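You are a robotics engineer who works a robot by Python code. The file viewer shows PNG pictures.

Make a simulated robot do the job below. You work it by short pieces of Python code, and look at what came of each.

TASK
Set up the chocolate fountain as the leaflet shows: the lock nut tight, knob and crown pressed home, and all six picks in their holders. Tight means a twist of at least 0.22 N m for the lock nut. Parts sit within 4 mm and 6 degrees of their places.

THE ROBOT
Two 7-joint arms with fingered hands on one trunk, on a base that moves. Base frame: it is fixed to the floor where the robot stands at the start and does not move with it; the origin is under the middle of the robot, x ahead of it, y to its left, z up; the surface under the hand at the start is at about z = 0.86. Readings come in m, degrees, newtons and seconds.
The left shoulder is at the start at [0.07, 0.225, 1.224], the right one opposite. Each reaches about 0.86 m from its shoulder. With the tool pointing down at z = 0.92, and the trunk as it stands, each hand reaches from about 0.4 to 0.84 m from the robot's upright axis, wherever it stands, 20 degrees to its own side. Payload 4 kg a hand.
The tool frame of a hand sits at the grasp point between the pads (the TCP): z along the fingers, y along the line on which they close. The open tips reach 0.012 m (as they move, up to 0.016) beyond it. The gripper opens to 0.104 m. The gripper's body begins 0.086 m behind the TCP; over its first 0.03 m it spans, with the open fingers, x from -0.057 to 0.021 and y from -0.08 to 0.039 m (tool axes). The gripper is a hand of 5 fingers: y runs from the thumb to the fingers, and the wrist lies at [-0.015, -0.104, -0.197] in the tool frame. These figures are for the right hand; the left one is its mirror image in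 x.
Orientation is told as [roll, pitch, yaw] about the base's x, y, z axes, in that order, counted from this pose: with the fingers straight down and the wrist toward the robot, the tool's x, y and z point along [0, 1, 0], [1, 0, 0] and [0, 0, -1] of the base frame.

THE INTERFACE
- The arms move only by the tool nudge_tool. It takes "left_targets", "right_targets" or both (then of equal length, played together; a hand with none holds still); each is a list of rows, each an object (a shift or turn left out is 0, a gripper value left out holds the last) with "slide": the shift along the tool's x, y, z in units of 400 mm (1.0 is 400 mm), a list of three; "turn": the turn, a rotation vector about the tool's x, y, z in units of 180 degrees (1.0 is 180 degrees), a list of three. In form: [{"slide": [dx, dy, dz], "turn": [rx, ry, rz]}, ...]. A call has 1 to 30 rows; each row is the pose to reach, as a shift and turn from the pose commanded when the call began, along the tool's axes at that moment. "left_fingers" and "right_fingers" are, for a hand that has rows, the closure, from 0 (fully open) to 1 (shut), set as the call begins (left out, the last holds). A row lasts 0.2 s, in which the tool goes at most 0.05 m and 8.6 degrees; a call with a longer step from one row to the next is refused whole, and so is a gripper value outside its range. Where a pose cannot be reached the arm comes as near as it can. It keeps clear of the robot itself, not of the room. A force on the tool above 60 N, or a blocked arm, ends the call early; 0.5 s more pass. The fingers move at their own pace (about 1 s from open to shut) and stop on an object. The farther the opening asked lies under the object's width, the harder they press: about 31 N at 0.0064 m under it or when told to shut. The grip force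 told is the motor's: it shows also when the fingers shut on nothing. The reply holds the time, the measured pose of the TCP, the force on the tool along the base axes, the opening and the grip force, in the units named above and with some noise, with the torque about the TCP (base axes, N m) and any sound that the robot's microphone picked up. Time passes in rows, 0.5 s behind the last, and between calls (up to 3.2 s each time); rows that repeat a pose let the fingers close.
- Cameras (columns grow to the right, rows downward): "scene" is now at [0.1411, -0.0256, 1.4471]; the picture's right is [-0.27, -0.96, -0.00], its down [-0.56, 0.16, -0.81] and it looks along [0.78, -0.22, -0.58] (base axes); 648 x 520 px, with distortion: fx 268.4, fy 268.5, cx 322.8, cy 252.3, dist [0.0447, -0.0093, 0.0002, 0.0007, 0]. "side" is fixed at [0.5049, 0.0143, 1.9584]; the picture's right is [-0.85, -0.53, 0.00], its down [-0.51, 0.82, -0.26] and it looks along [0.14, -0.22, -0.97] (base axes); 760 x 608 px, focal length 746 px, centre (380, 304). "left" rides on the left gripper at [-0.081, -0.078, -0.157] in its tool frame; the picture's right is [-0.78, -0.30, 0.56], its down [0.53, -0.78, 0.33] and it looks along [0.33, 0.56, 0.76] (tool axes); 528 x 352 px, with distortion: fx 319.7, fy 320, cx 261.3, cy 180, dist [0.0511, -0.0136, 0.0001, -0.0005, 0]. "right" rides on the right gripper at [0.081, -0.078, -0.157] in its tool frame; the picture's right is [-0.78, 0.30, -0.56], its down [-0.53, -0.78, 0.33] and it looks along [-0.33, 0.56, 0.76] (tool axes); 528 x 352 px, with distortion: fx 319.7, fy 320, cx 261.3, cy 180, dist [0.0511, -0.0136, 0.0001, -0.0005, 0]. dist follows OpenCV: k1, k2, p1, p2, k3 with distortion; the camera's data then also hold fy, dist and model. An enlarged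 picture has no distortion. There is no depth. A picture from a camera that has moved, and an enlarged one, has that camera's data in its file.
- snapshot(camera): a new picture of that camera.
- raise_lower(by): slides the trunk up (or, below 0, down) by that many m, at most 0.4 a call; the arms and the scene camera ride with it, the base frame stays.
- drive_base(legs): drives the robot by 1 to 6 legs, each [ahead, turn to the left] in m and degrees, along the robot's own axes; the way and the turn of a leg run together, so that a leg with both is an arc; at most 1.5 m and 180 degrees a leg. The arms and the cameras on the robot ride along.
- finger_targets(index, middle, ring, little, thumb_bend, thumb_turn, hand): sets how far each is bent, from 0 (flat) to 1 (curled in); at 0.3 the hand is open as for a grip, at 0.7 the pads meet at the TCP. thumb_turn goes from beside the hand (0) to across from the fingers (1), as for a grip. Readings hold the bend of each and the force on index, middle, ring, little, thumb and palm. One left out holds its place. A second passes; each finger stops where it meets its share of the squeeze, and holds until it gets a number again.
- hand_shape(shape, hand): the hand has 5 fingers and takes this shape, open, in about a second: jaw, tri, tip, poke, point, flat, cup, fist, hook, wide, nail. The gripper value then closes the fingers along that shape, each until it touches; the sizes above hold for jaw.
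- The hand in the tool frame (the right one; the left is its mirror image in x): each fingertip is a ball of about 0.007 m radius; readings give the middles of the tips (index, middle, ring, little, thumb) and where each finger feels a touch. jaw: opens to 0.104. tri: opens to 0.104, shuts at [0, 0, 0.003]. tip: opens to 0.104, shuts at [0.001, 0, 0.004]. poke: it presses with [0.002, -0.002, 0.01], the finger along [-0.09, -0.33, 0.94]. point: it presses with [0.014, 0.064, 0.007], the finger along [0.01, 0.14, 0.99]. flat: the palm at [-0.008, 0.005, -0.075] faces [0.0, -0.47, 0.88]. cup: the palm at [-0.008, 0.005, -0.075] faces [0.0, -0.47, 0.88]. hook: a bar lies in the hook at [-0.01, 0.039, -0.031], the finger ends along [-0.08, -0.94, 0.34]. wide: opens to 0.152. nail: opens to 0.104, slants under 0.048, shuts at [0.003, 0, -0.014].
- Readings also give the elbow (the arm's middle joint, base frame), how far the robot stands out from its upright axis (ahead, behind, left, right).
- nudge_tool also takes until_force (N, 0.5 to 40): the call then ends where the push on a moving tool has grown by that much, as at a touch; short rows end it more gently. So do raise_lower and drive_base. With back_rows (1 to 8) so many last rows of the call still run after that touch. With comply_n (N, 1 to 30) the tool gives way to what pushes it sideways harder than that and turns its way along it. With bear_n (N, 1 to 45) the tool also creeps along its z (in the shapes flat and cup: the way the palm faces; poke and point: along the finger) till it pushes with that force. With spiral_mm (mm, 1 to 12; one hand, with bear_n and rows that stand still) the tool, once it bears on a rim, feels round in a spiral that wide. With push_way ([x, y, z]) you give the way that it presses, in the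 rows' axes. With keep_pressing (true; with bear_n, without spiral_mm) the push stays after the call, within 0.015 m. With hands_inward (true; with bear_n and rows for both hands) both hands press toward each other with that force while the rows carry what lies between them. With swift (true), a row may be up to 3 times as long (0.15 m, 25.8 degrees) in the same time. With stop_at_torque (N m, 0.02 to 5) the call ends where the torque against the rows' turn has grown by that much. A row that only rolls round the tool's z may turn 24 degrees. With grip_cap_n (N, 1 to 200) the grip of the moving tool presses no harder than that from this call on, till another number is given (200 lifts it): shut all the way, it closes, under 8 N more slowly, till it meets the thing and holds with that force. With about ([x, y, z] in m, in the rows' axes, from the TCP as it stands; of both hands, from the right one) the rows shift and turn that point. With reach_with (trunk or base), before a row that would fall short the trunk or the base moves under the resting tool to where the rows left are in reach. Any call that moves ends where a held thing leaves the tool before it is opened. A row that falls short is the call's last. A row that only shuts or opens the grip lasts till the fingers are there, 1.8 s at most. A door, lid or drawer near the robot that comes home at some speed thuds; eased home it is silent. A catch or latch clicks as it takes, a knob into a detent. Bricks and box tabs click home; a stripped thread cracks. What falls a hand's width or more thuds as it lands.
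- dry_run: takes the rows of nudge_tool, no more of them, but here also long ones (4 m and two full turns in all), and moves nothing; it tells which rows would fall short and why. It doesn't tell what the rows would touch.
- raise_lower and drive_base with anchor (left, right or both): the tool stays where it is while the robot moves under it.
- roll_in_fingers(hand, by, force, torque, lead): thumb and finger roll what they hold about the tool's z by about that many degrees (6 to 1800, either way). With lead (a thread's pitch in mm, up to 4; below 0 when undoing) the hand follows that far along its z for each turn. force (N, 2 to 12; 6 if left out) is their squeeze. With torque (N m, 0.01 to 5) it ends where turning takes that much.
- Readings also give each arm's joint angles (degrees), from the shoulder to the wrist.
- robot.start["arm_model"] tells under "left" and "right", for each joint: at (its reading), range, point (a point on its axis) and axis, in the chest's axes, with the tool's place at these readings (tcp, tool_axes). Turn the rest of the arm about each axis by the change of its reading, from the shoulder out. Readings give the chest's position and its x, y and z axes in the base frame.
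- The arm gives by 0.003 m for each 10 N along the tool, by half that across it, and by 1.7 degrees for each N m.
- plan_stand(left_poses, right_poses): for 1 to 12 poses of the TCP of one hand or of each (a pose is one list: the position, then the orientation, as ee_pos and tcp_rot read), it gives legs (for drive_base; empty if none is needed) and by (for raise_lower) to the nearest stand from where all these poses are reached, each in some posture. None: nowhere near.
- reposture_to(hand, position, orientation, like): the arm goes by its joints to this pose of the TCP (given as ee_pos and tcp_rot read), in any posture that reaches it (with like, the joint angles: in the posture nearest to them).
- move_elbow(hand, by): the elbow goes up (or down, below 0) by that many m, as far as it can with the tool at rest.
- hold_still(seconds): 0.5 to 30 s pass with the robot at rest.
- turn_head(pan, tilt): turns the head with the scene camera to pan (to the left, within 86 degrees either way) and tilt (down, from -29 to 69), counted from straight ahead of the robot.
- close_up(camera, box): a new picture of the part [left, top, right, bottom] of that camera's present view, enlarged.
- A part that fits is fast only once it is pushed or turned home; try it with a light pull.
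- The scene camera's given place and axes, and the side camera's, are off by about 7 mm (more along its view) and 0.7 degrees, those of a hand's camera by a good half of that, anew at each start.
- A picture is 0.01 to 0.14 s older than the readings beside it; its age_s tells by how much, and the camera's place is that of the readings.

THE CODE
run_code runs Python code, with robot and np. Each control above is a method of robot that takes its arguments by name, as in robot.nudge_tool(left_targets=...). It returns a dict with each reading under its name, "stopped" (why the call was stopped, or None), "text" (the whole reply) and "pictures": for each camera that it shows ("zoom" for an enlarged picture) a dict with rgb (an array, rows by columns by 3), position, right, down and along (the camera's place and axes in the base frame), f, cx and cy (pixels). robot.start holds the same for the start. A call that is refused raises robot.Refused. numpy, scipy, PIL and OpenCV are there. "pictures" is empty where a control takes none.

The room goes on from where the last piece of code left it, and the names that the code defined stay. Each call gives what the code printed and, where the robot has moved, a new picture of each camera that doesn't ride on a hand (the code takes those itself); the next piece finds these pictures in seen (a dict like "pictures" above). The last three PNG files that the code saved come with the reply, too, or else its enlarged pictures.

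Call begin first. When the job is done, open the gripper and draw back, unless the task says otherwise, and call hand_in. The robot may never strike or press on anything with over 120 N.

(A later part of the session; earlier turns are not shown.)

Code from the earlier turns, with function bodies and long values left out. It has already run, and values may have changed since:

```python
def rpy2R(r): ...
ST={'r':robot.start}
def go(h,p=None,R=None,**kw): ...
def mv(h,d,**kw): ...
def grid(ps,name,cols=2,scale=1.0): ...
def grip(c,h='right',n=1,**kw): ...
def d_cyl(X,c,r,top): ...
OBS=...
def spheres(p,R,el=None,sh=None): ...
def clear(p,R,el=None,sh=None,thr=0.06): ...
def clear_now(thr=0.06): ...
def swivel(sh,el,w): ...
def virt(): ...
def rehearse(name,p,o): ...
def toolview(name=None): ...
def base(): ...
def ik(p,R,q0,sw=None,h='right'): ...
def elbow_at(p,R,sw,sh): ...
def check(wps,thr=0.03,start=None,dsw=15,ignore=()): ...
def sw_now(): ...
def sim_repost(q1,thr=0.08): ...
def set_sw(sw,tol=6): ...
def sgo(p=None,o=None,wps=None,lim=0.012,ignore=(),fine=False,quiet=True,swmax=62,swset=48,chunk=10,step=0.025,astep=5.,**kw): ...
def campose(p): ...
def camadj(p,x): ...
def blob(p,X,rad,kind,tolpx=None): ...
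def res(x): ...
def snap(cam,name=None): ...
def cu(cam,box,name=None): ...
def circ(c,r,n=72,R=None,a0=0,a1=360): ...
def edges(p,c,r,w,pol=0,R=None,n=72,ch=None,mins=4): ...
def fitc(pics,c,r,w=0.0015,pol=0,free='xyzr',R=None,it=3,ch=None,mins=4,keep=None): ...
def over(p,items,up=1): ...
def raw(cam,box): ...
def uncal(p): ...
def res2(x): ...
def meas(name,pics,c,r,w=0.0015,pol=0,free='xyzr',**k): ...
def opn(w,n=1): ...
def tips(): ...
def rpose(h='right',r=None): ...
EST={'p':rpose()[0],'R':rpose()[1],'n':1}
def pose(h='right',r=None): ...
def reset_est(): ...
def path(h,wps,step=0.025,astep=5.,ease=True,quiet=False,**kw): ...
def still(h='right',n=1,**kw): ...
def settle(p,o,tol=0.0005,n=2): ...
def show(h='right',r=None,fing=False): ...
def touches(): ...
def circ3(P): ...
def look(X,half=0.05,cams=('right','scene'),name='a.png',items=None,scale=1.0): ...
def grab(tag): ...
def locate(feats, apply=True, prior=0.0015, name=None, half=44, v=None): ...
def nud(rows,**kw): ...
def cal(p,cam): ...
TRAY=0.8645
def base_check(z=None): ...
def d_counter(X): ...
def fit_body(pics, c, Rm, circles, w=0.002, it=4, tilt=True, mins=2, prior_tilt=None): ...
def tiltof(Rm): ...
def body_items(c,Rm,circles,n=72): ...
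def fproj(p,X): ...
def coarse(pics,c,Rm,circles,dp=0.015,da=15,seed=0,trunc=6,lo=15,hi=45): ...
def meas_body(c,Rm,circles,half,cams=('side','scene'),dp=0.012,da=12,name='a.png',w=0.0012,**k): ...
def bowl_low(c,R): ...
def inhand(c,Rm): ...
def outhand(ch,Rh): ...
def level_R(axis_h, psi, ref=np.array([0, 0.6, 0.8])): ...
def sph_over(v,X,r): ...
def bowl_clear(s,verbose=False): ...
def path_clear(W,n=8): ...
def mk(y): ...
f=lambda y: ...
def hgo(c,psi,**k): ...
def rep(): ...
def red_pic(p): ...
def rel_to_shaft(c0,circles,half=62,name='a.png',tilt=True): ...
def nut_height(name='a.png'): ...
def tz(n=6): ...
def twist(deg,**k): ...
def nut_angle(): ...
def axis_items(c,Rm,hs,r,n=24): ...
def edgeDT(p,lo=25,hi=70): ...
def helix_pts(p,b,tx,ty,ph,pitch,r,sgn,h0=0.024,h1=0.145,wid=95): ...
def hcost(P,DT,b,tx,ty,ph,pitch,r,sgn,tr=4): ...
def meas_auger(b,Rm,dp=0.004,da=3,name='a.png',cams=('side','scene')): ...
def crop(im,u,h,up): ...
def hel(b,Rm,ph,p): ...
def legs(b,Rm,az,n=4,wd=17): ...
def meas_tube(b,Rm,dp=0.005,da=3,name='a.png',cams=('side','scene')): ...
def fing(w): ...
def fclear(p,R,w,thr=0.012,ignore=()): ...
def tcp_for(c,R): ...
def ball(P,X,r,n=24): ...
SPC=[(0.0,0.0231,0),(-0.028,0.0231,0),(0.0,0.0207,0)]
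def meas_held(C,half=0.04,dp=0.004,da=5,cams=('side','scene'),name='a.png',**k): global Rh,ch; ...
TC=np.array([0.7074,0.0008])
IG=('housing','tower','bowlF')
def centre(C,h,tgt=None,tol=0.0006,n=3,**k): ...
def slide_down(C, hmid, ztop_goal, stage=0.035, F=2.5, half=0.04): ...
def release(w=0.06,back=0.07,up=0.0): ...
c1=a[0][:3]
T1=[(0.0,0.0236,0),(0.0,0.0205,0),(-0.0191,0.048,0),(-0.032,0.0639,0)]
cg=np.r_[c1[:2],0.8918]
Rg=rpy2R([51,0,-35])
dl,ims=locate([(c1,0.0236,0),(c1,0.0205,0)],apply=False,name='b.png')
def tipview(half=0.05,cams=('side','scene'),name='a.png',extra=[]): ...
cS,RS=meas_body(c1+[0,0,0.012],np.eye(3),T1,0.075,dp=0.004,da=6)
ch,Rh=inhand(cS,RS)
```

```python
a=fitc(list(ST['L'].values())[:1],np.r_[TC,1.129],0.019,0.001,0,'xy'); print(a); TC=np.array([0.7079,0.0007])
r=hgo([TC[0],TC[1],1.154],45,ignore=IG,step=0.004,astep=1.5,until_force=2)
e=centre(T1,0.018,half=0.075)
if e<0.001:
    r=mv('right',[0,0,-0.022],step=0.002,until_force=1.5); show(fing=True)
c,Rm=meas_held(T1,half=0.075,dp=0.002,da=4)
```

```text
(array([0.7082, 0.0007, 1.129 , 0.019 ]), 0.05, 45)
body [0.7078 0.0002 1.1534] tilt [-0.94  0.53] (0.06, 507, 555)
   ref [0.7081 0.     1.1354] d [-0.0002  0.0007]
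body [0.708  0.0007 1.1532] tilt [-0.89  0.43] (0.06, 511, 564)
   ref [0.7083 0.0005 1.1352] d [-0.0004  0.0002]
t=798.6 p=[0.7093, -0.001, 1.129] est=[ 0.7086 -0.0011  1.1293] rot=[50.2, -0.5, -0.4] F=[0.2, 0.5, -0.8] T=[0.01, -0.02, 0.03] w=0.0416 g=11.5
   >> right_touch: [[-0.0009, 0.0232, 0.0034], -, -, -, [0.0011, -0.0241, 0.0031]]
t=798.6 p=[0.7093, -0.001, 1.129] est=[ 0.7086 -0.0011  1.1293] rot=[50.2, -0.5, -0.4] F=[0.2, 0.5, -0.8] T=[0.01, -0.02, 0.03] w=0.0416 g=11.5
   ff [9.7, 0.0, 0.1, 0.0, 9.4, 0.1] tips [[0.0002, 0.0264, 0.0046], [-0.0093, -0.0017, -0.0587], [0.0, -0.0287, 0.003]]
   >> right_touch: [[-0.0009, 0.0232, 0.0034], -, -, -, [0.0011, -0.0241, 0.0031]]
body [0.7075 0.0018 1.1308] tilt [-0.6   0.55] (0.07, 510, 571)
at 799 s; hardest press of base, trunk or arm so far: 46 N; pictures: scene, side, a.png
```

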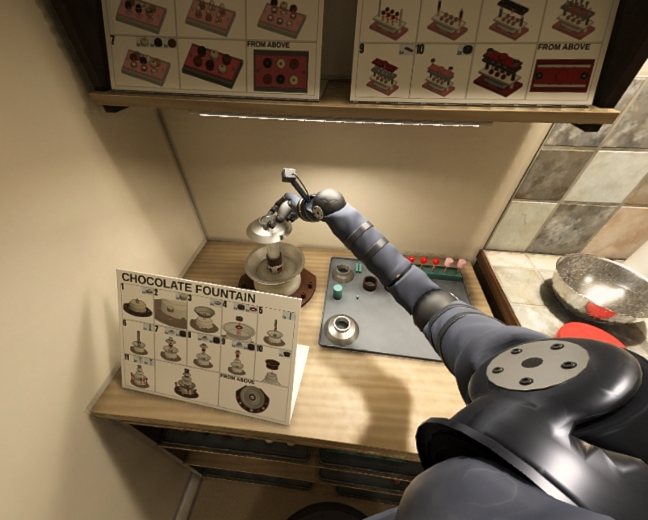

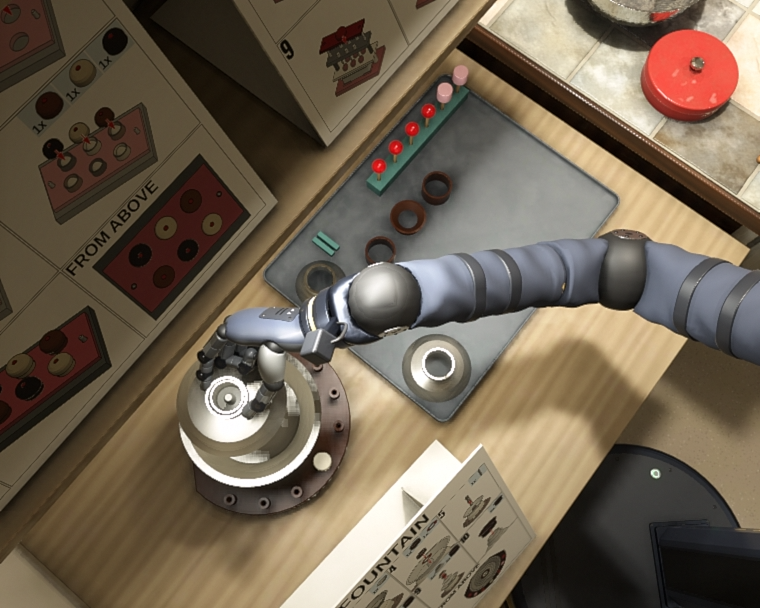

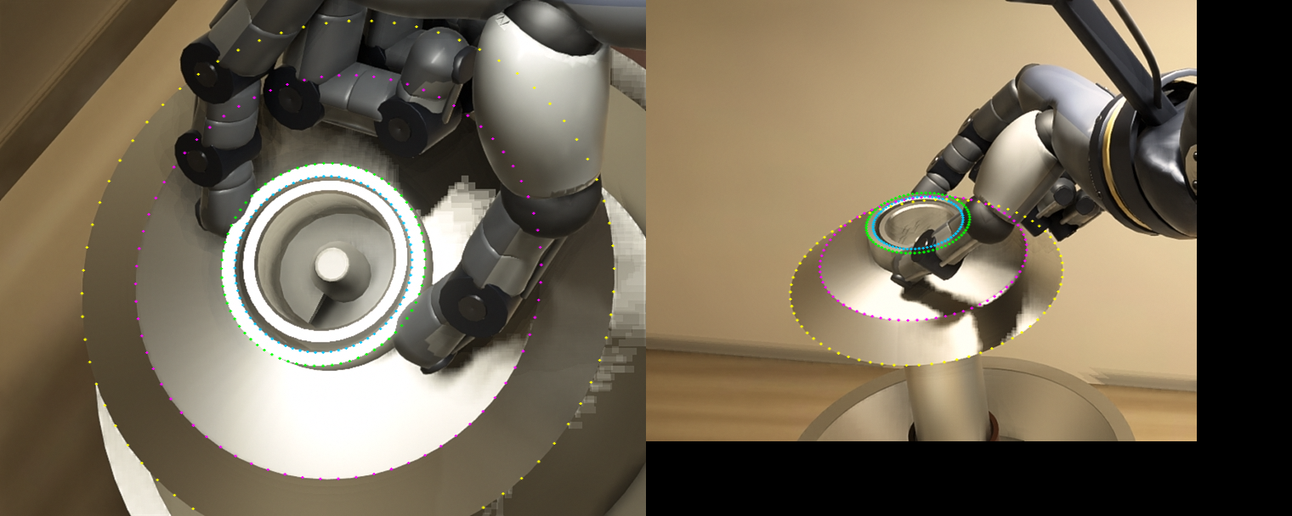

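```python
c,Rm=slide_down(T1,0.009,1.020,half=0.075)
r=mv('right',[0,0,-0.014],step=0.0015,until_force=2); show(fing=True)
c,Rm=meas_held(T1,half=0.075,dp=0.002,da=4)
```

```text
F [-0.1, 0.4, -0.4] [9.5, 0.1, 0.0, 0.0, 9.6, 0.0]
body [ 0.7077 -0.0001  1.0964] tilt [-0.52  0.18] (0.1, 436, 515)
   F [0.0, -0.1, -1.3] [9.4, 0.0, 0.0, 0.0, 9.5, 0.0]
body [0.7085 0.0018 1.0594] tilt [-0.43  0.32] (0.13, 407, 505)
   F [-0.4, 0.2, -0.5] [9.4, 0.1, 0.1, 0.1, 9.4, 0.0]
body [0.7077 0.0009 1.0234] tilt [-0.56  0.23] (0.11, 428, 511)
t=811.5 p=[0.7079, -0.004, 1.0166] est=[ 0.7083 -0.0025  1.0166] rot=[50.2, -0.6, -0.4] F=[0.9, -0.7, 1.1] T=[-0.02, 0.01, 0.01] w=0.0416 g=11.3
   >> stopped in row 9 (right hand): the force on the tool changed by as much as was asked; the commanded pose now lies on the row's line, as far along as the tool got | right_touch: [[0.0004, 0.0228, 0.0029], -, -, -, [0.0008, -0.023, 0.0025]]
t=811.5 p=[0.7079, -0.004, 1.0166] est=[ 0.7083 -0.0025  1.0166] rot=[50.2, -0.6, -0.4] F=[0.9, -0.7, 1.1] T=[-0.02, 0.01, 0.01] w=0.0416 g=11.3
   ff [9.8, 0.1, 0.0, 0.0, 9.5, 0.0] tips [[0.0002, 0.0264, 0.0046], [-0.0093, -0.0017, -0.0587], [0.0006, -0.0291, 0.003]]
   >> stopped in row 9 (right hand): the force on the tool changed by as much as was asked; the commanded pose now lies on the row's line, as far along as the tool got | right_touch: [[0.0004, 0.0228, 0.0029], -, -, -, [0.0008, -0.023, 0.0025]]
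body [0.7071 0.0004 1.0188] tilt [-0.02 -0.08] (0.11, 438, 512)
at 811 s; hardest press of base, trunk or arm so far: 46 N; pictures: scene, side, a.png
```

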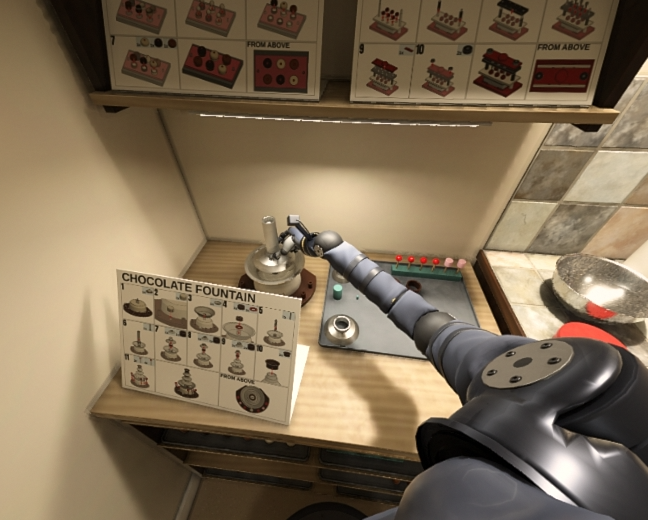

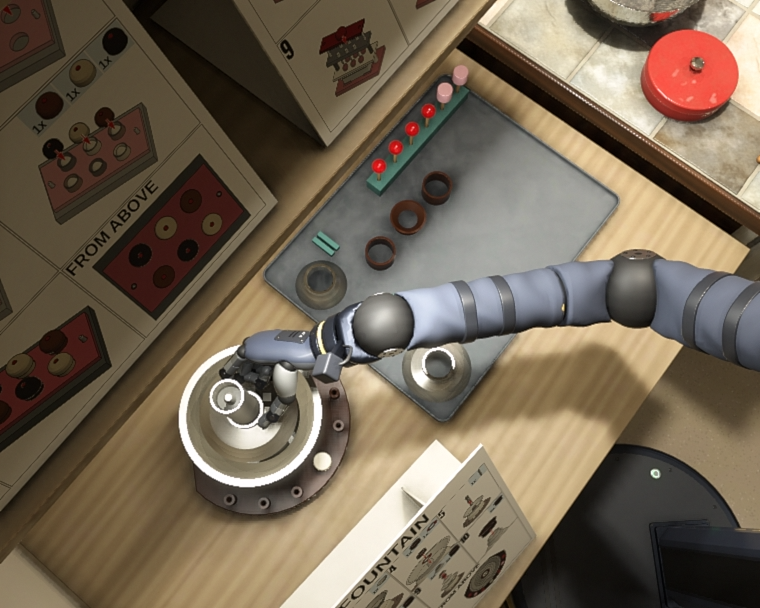

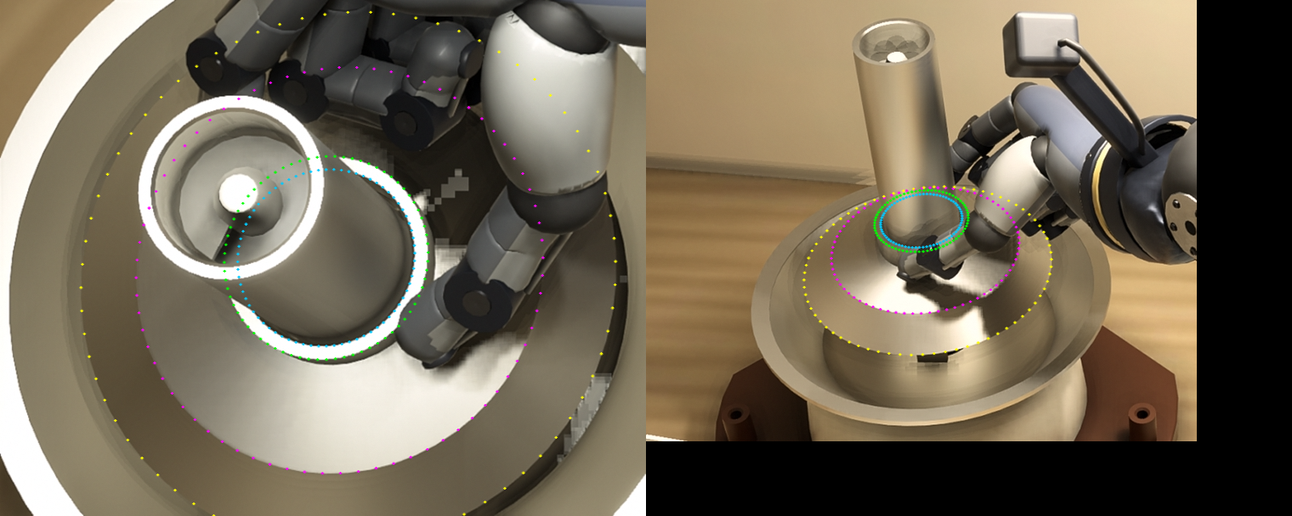

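```python
release()
OBS['tier1']=(TC,0.064,1.0)
r=sgo([0.66,-0.2,1.08],[51,0,-25])
ct1,_=meas_body(np.r_[TC,1.0188],np.eye(3),T1,0.075,dp=0,name=None)
c2=np.array([0.6767,-0.447,0.8924]); cg=np.r_[c2[:2],0.8865]
for yaw in (-30,-40,-50,-60):
    R=rpy2R([51,0,yaw]); print(yaw,fclear(tcp_for(cg,R),R,0.062,ignore=('sp2',)))
Rg=rpy2R([51,0,-40]); opn(0.062)
r=sgo(wps=[([0.65,-0.4,1.03],Rg),(tcp_for(cg,Rg)+[0,0,0.025],Rg)],quiet=False); print(sw_now(),clear_now())
dl,ims=locate([(c2,0.0231,0),(np.array([0.689,-0.3798,0.8863]),0.028,0)],apply=False,name='b.png')
L=tipview()
```

```text
t=813.0 p=[0.708, -0.0039, 1.0164] est=[ 0.7083 -0.0025  1.0166] rot=[50.2, -0.5, -0.4] F=[-0.6, 0.3, -0.1] T=[-0.01, -0.02, 0.01] w=0.0591 g=0.0
   ff [0.0, 0.1, 0.0, 0.0, 0.0, 0.1] tips [[0.0008, 0.0364, 0.004], [-0.0088, -0.0037, -0.0488], [0.0, -0.0385, 0.0037]]
   >> right_mean force: [0.17, 0.06, 0.2]
t=816.3 p=[0.7086, -0.056, 1.0586] est=[ 0.7076 -0.0563  1.0611] rot=[50.2, -0.5, -0.5] F=[0.2, 1.0, -0.1] T=[0.05, 0.01, -0.02] w=0.0591 g=0.1
body [0.7069 0.0005 1.0192] tilt [ 0.01 -0.03] (0.09, 519, 557)
-30 {'tray': (0.0075, 'lPIP')}
-40 {'tray': (0.0075, 'lPIP')}
-50 {'tray': (0.0075, 'lPIP')}
-60 {'tray': (0.0075, 'lPIP'), 'crown': (0.0107, 'ttip')}
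t=825.5 p=[0.6734, -0.4482, 0.9126] est=[ 0.6746 -0.4489  0.9134] rot=[51.0, 0.2, -39.9] F=[0.0, -0.1, 0.0] T=[-0.02, 0.0, 0.02] w=0.061 g=0.0
48.907210678288976 {'counter': (0.034, 'littlef'), 'sp2': (0.028, 'ringf')}
  feat [ 0.0036 -0.0008  0.    ] (0.1, 53)
  feat [ 0.0034 -0.0006  0.    ] (0.09, 72)
  shift [-0.003   0.0009 -0.0007]
at 826 s; hardest press of base, trunk or arm so far: 46 N; pictures: scene, side, b.png, a.png
```

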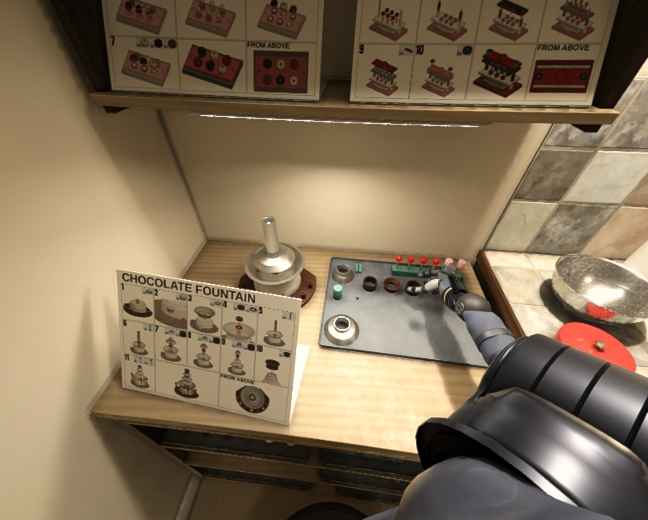

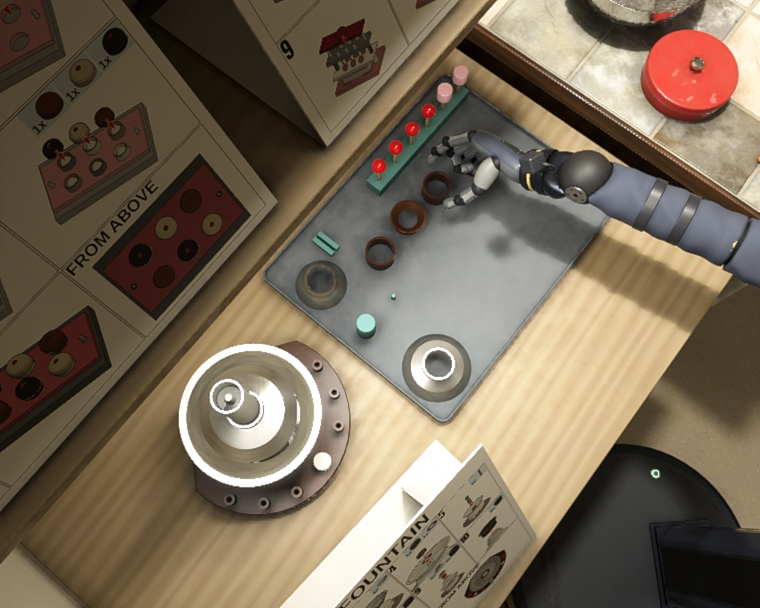

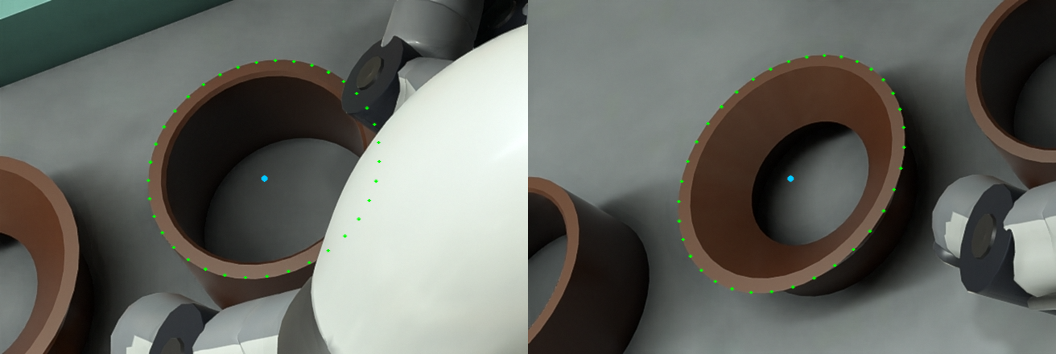

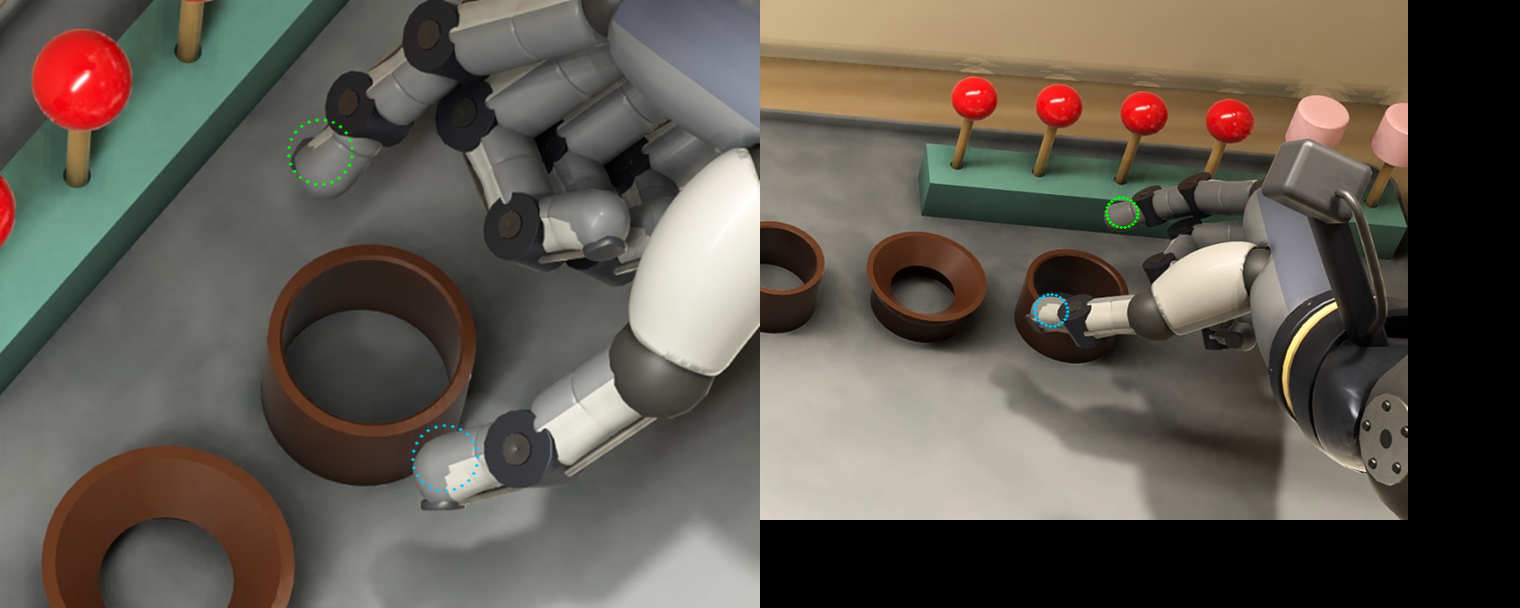

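```python
def pinch(cg,Rg,top,C,half,key,wpre=0.053,lift=0.015,cap=10.5):
    global ch,Rh
    go('right',tcp_for(cg,Rg)+[0,0,0.015],Rg,quiet=True)
    r=go('right',tcp_for(cg,Rg),Rg,step=0.003,until_force=1.5,quiet=True)
    if r['stopped']: raise RuntimeError('touch on the way down')
    opn(wpre); show(fing=True)
    grip(1.0,n=3,grip_cap_n=5); grip(1.0,n=2,grip_cap_n=cap); show(fing=True)
    OBS.pop(key,None)
    mv('right',[0,0,lift],step=0.004,quiet=True); show(fing=True)
    c,Rm=meas_body(top+[0,0,lift],np.eye(3),C,half,dp=0.004,da=6); ch,Rh=inhand(c,Rm); print(ch)
EST['p']=EST['p']+dl*0.8; EST['n']=30
pinch(cg,Rg,c2,SPC,0.04,'sp2')
```

```text
t=829.0 p=[0.6783, -0.4498, 0.8897] est=[ 0.6751 -0.4491  0.8887] rot=[50.8, 0.2, -40.0] F=[-0.2, 0.3, -0.6] T=[0.01, -0.02, 0.02] w=0.0524 g=0.0
   ff [0.0, 0.0, 0.0, 0.0, 0.1, 0.1] tips [[0.0, 0.0337, 0.0037], [-0.0085, -0.0044, -0.0475], [0.0001, -0.034, 0.0034]]
   >> right_mean force: [0.09, 0.04, 0.04]
t=831.1 p=[0.6783, -0.4498, 0.8897] est=[ 0.6751 -0.4491  0.8887] rot=[50.8, 0.2, -40.0] F=[0.7, 0.6, -0.7] T=[-0.01, -0.01, 0.02] w=0.0389 g=10.6
   ff [9.5, 0.0, 0.0, 0.1, 9.6, 0.0] tips [[-0.0005, 0.0272, 0.0043], [-0.0088, -0.0032, -0.0582], [0.0004, -0.0282, 0.0031]]
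   >> right_mean force: [-0.11, 0.13, 0.15] | right_touch: [[-0.0014, 0.0224, 0.003], -, -, -, [-0.0013, -0.0236, 0.0012]]
t=832.6 p=[0.6764, -0.4491, 0.9051] est=[ 0.6751 -0.4491  0.9038] rot=[50.8, 0.2, -40.0] F=[-0.4, -1.0, -0.7] T=[0.06, -0.01, 0.05] w=0.039 g=10.5
   ff [9.6, 0.0, 0.1, 0.0, 9.6, 0.1] tips [[-0.0005, 0.0272, 0.0043], [-0.0088, -0.0032, -0.0582], [0.0004, -0.0282, 0.0031]]
   >> right_touch: [[-0.0008, 0.023, 0.0037], -, -, -, [-0.0013, -0.0228, 0.002]]
body [ 0.6757 -0.4475  0.9059] tilt [ 2.12 -1.4 ] (0.28, 246, 414)
[ 0.0026 -0.0006 -0.0001]
at 833 s; hardest press of base, trunk or arm so far: 46 N; pictures: scene, side, a.png
```

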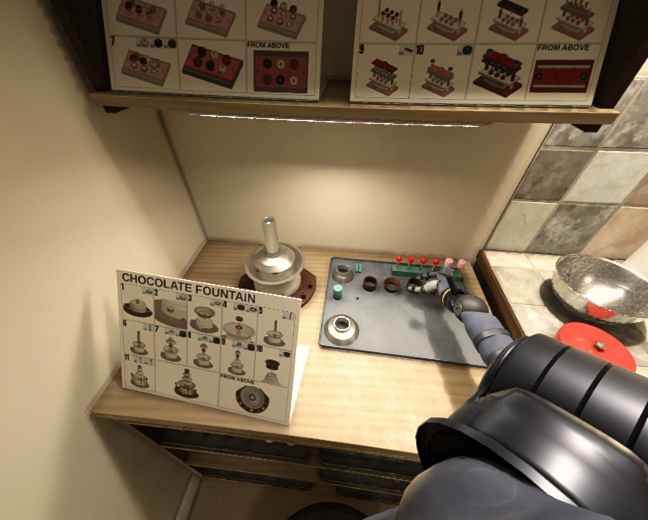

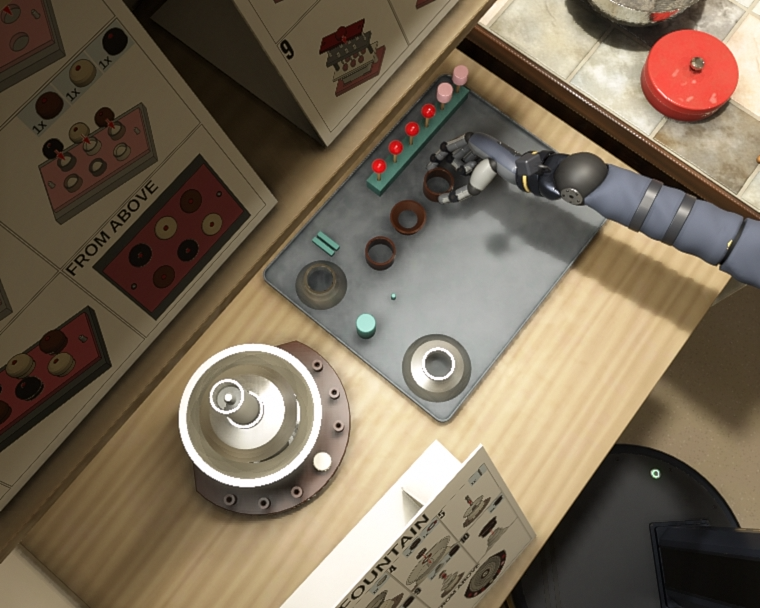

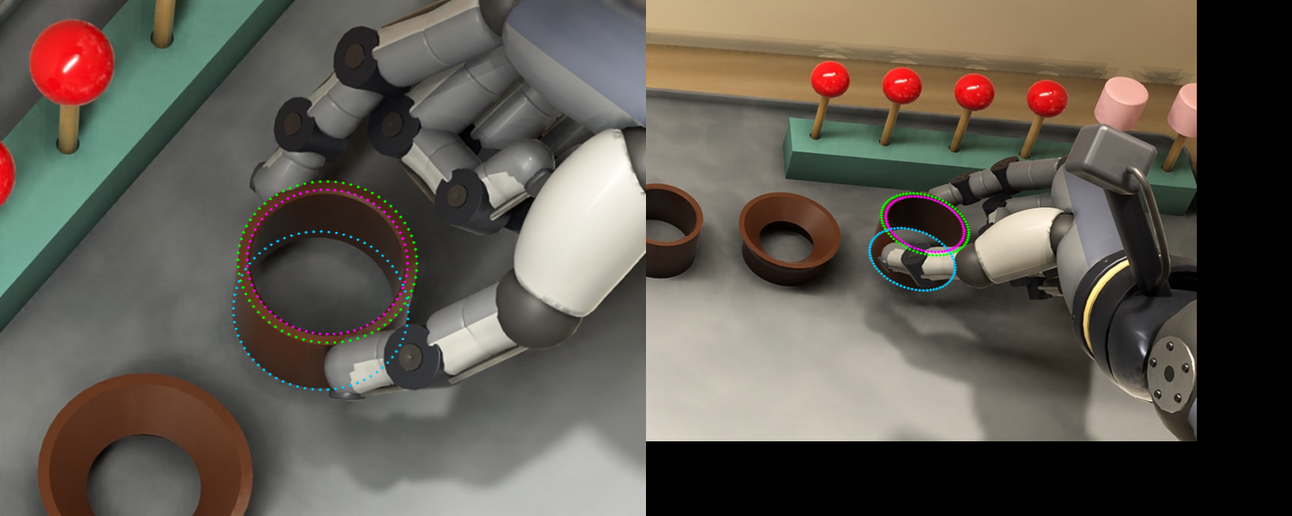

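```python
c,_=outhand(ch,Rh); ch,Rh=inhand(c+[0,0,0.001],np.eye(3))
def tube_top(L=None):
    Ps=list((L or ST['L']).values()); a=fitc(Ps,np.r_[TC,1.129],0.019,0.0012,0,'xy'); print('tube top',a); return a[0][:2] if a[2]>40 and a[1]<0.15 else TC
r=hgo([0.665,-0.43,0.98],8,step=0.015); r=hgo([0.66,-0.35,1.10],20); r=hgo([0.68,-0.15,1.172],35); r=hgo([TC[0],TC[1],1.172],45); show(fing=True); print(clear_now(),sw_now())
c,Rm=meas_held(SPC,name=None); TC=tube_top()
r=hgo([TC[0],TC[1],1.1605],45,ignore=IG,step=0.004,astep=1.5)
e=centre(SPC,0.028)
c,Rm=meas_held(SPC,dp=0.002,da=3)
```

```text
t=842.0 p=[0.7083, -0.0026, 1.1711] est=[ 0.7085 -0.0013  1.1693] rot=[50.9, 0.1, -1.3] F=[-0.7, 0.5, -0.4] T=[0.02, -0.01, 0.0] w=0.039 g=10.8
   ff [9.5, 0.0, 0.0, 0.0, 9.6, 0.0] tips [[-0.0005, 0.0272, 0.0043], [-0.0088, -0.0032, -0.0582], [-0.0013, -0.0285, 0.0038]]
   >> right_touch: [[-0.002, 0.0223, 0.0029], -, -, -, [-0.0016, -0.0221, 0.002]]
{'shelf': (0.05, 'camera'), 'tower': (0.042, 'ringf')} 35.34662875250842
body [ 0.7088 -0.0006  1.1718] tilt [0.09 0.03] (0.14, 338, 396)
tube top (array([0.7081, 0.0004, 1.129 , 0.019 ]), 0.1, 86)
body [0.7079 0.0005 1.1603] tilt [-0.21 -0.07] (0.12, 352, 401)
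   ref [0.708  0.0005 1.1323] d [ 0.0001 -0.0001]
body [0.7079 0.0005 1.1603] tilt [-0.17 -0.01] (0.13, 355, 397)
at 843 s; hardest press of base, trunk or arm so far: 46 N; pictures: scene, side, a.png
```

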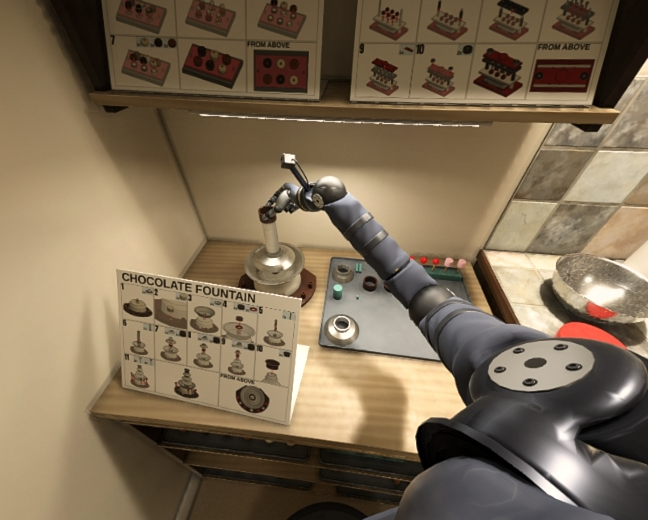

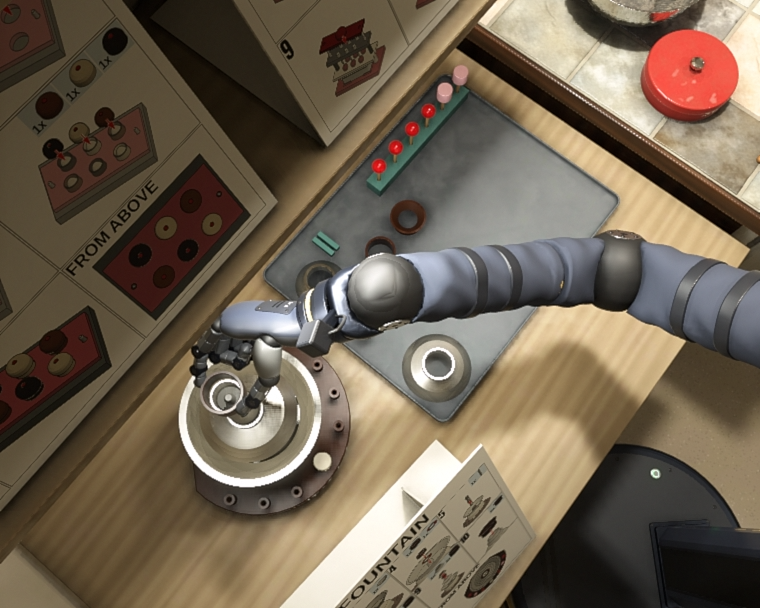

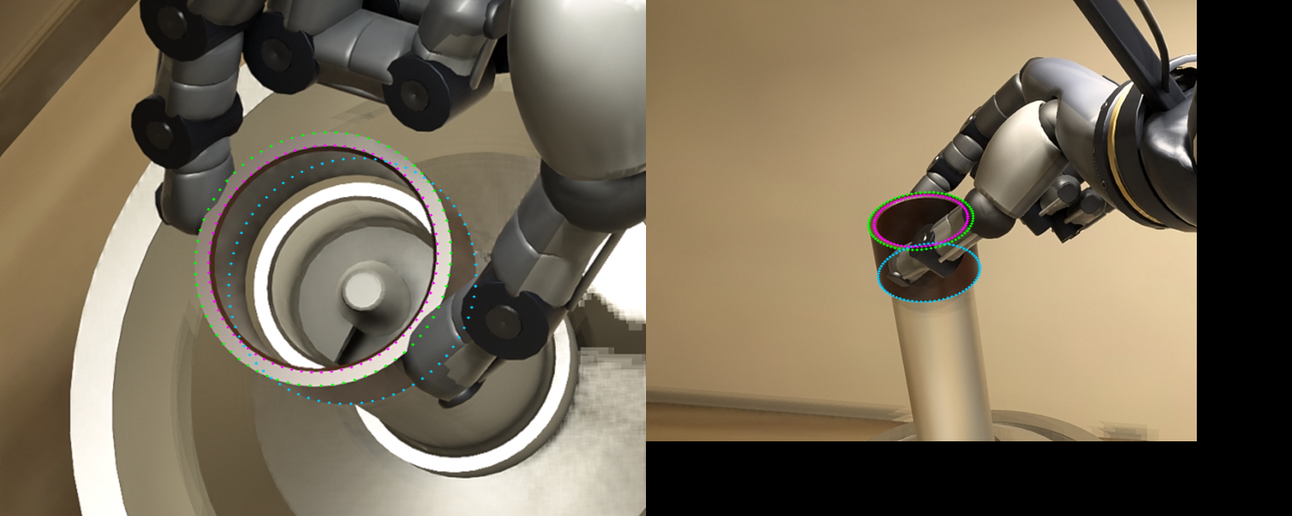

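```python
r=mv('right',[0,0,-0.020],step=0.002,until_force=1.5); show(fing=True)
c,Rm=meas_held(SPC,dp=0.002,da=3,name=None)
if not r['stopped'] and np.abs(tiltof(Rm)).max()<3:
    c,Rm=slide_down(SPC,0.014,1.047)
    if c[2]<1.053:
        r=mv('right',[0,0,-0.009],step=0.0015,until_force=2); show(fing=True)
c,Rm=meas_held(SPC,dp=0.002,da=3)
```

```text
t=846.6 p=[0.7087, -0.0006, 1.1373] est=[ 0.7079 -0.0002  1.138 ] rot=[51.0, 0.0, -0.9] F=[-1.3, -1.0, 0.7] T=[-0.01, 0.04, 0.01] w=0.0389 g=10.5
   >> right_touch: [[-0.0014, 0.0231, 0.0035], -, -, -, [-0.0013, -0.0227, 0.0022]]
t=846.6 p=[0.7087, -0.0006, 1.1373] est=[ 0.7079 -0.0002  1.138 ] rot=[51.0, 0.0, -0.9] F=[-1.3, -1.0, 0.7] T=[-0.01, 0.04, 0.01] w=0.0389 g=10.5
   ff [9.5, 0.1, 0.0, 0.0, 9.7, 0.0] tips [[-0.0005, 0.0272, 0.0043], [-0.0088, -0.0032, -0.0582], [-0.0013, -0.0285, 0.0038]]
   >> right_touch: [[-0.0014, 0.0231, 0.0035], -, -, -, [-0.0013, -0.0227, 0.0022]]
body [0.7081 0.0014 1.1393] tilt [-0.43  0.14] (0.16, 342, 409)
   F [0.5, -0.4, -0.3] [9.5, 0.0, 0.0, 0.0, 9.6, 0.0]
body [0.7075 0.0008 1.1035] tilt [0.06 0.1 ] (0.14, 295, 370)
   F [0.0, 0.2, 0.7] [9.5, 0.1, 0.1, 0.0, 9.6, 0.0]
body [ 0.7088 -0.0006  1.0675] tilt [ 0.06 -0.34] (0.14, 297, 361)
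   F [-0.1, -0.7, -0.1] [9.4, 0.1, 0.0, 0.0, 9.5, 0.0]
body [0.7073 0.0004 1.0506] tilt [ 0.18 -0.06] (0.15, 278, 352)
t=857.3 p=[0.7081, -0.0013, 1.0449] est=[ 0.7083 -0.0002  1.0449] rot=[51.0, -0.1, -1.0] F=[0.1, -0.7, 0.8] T=[-0.01, -0.03, -0.01] w=0.0389 g=10.4
   >> stopped in row 7 (right hand): the force on the tool changed by as much as was asked; the commanded pose now lies on the row's line, as far along as the tool got | right_touch: [[-0.001, 0.0222, 0.0035], -, -, -, [-0.0004, -0.0234, 0.0019]]
t=857.3 p=[0.7081, -0.0013, 1.0449] est=[ 0.7083 -0.0002  1.0449] rot=[51.0, -0.1, -1.0] F=[0.1, -0.7, 0.8] T=[-0.01, -0.03, -0.01] w=0.0389 g=10.4
   ff [9.8, 0.0, 0.0, 0.0, 9.8, 0.1] tips [[-0.0005, 0.0272, 0.0043], [-0.0088, -0.0032, -0.0582], [-0.0001, -0.0278, 0.0031]]
   >> stopped in row 7 (right hand): the force on the tool changed by as much as was asked; the commanded pose now lies on the row's line, as far along as the tool got | right_touch: [[-0.001, 0.0222, 0.0035], -, -, -, [-0.0004, -0.0234, 0.0019]]
body [0.708  0.0003 1.0465] tilt [0.32 0.02] (0.16, 260, 357)
at 857 s; hardest press of base, trunk or arm so far: 46 N; pictures: scene, side, a.png
```

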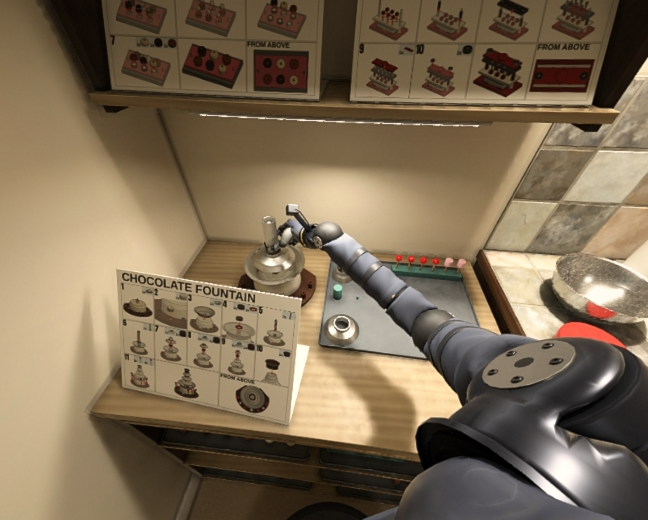

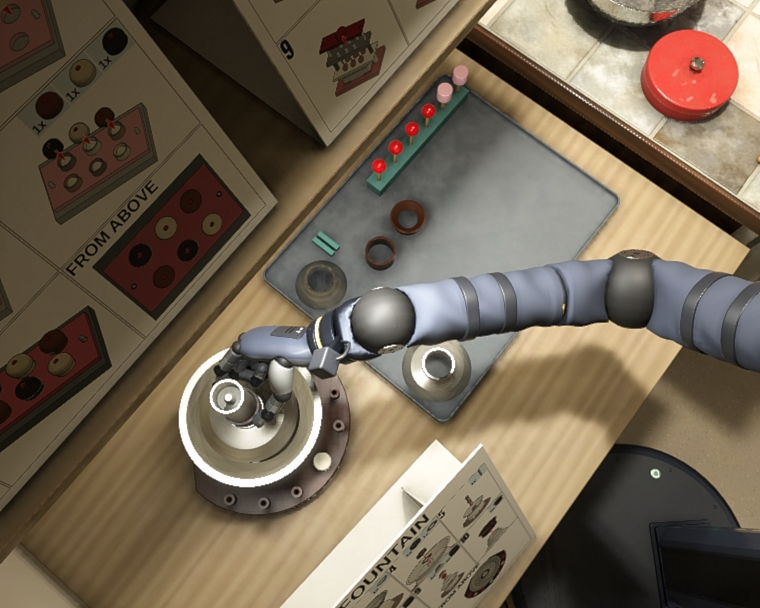

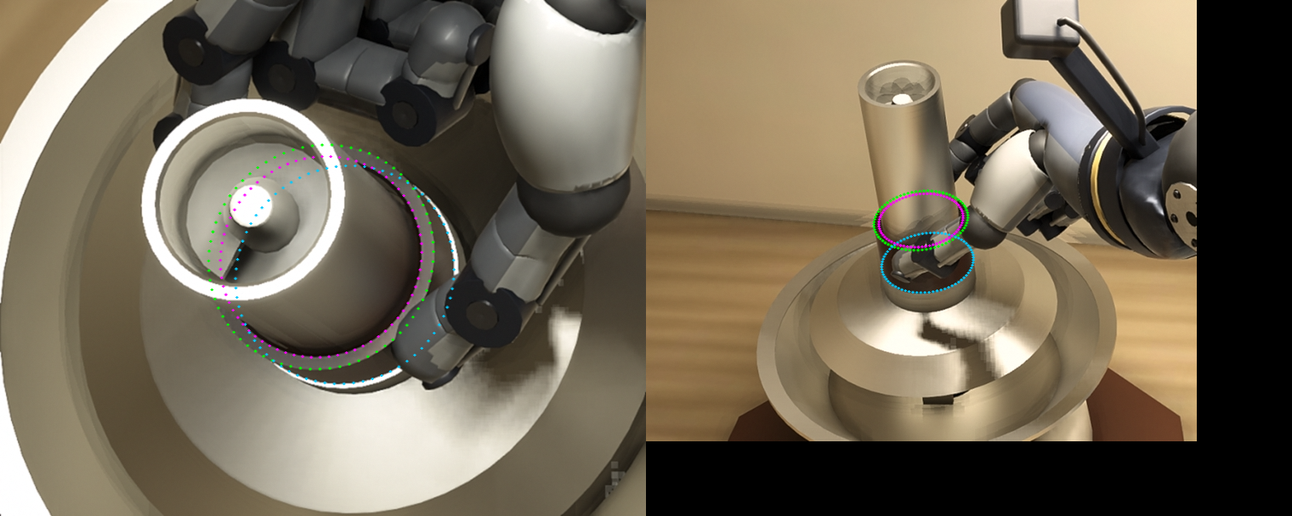

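```python
release()
r=sgo([0.66,-0.25,1.08],[51,0,-25])
def meas_tier(c0,rb,rr,name='b.png'):
    L=look(np.array(c0)-[0,0,0.012],half=rr+0.012,cams=('side','scene'),name=None); Ps=list(L.values())
    a=fitc(Ps,np.array(c0),0.0236,0.0012,0,'xyz'); print('collar',a); c1=a[0][:3]; rows=[a[0]]
    for z,r0 in [(0.8837,0.0236),(0.8773,rb),(TRAY,rr)]:
        best=None
        for dz in (-0.002,0,0.002):
            for dr in (-0.002,0,0.002):
                a=fitc(Ps,np.r_[c1[:2],z+dz],r0+dr,0.001,0,'zr')
                if best is None or a[2]>best[2]: best=a
        print(best); rows.append(best[0])
    grid([over(P,[circ(v[:3],v[3],n=48) for v in rows]) for P in Ps],name,scale=0.8)
    return c1,[(0.0,0.0236,0),(0.0,0.0205,0),(rows[2][2]-c1[2],rows[2][3],0),(rows[3][2]-c1[2],rows[3][3],0)]
c1,T2=meas_tier([0.532,-0.2038,0.8964],0.04,0.052)
opn(0.064); cg=np.r_[c1[:2],0.8916]; Rg=rpy2R([51,0,-25])
r=sgo(wps=[(tcp_for(cg,Rg)+[0,-0.02,0.10],Rg),(tcp_for(cg,Rg)+[0,0,0.025],Rg)],quiet=False,ignore=('t2',)); print(sw_now(),clear_now(),r['right_joint angles'])
dl,ims=locate([(c1,0.0236,0)],apply=False)
L=tipview()
```

```text
t=858.8 p=[0.7084, -0.0012, 1.0446] est=[ 0.7083 -0.0002  1.0449] rot=[51.0, 0.0, -1.0] F=[0.1, 0.1, -0.5] T=[0.01, 0.03, -0.01] w=0.0615 g=0.0
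   ff [0.0, 0.0, 0.1, 0.0, 0.0, 0.0] tips [[-0.0004, 0.0375, 0.0035], [-0.009, -0.0041, -0.0473], [0.0001, -0.0375, 0.0033]]
   >> right_mean force: [-0.01, 0.19, 0.04]
t=862.1 p=[0.7078, -0.0543, 1.0882] est=[ 0.7076 -0.0546  1.0887] rot=[50.9, 0.0, -1.0] F=[0.4, 0.7, 0.0] T=[-0.01, 0.0, -0.01] w=0.0615 g=0.2
collar (array([ 0.5318, -0.2039,  0.8962,  0.0236]), 0.11, 144)
(array([ 0.5318, -0.2039,  0.883 ,  0.0234]), 0.17, 80)
(array([ 0.5318, -0.2039,  0.8772,  0.039 ]), 0.12, 138)
(array([ 0.5318, -0.2039,  0.8643,  0.0519]), 0.11, 144)
t=870.3 p=[0.5305, -0.2068, 0.9186] est=[ 0.5307 -0.2064  0.9188] rot=[51.2, -0.2, -25.2] F=[-0.7, -0.1, 0.1] T=[0.02, -0.01, -0.02] w=0.0651 g=0.0
32.41780874528232 {'counter': (0.039, 'littlef'), 't2': (0.019, 'ringf')} [-27.6, 13.1, 13.0, 114.8, 3.3, -30.6, 80.5]
  feat [0.0018 0.0003 0.    ] (0.03, 51)
  shift [-0.0013 -0.0002 -0.0008]
at 870 s; hardest press of base, trunk or arm so far: 46 N; pictures: scene, side, b.png, a.png
```

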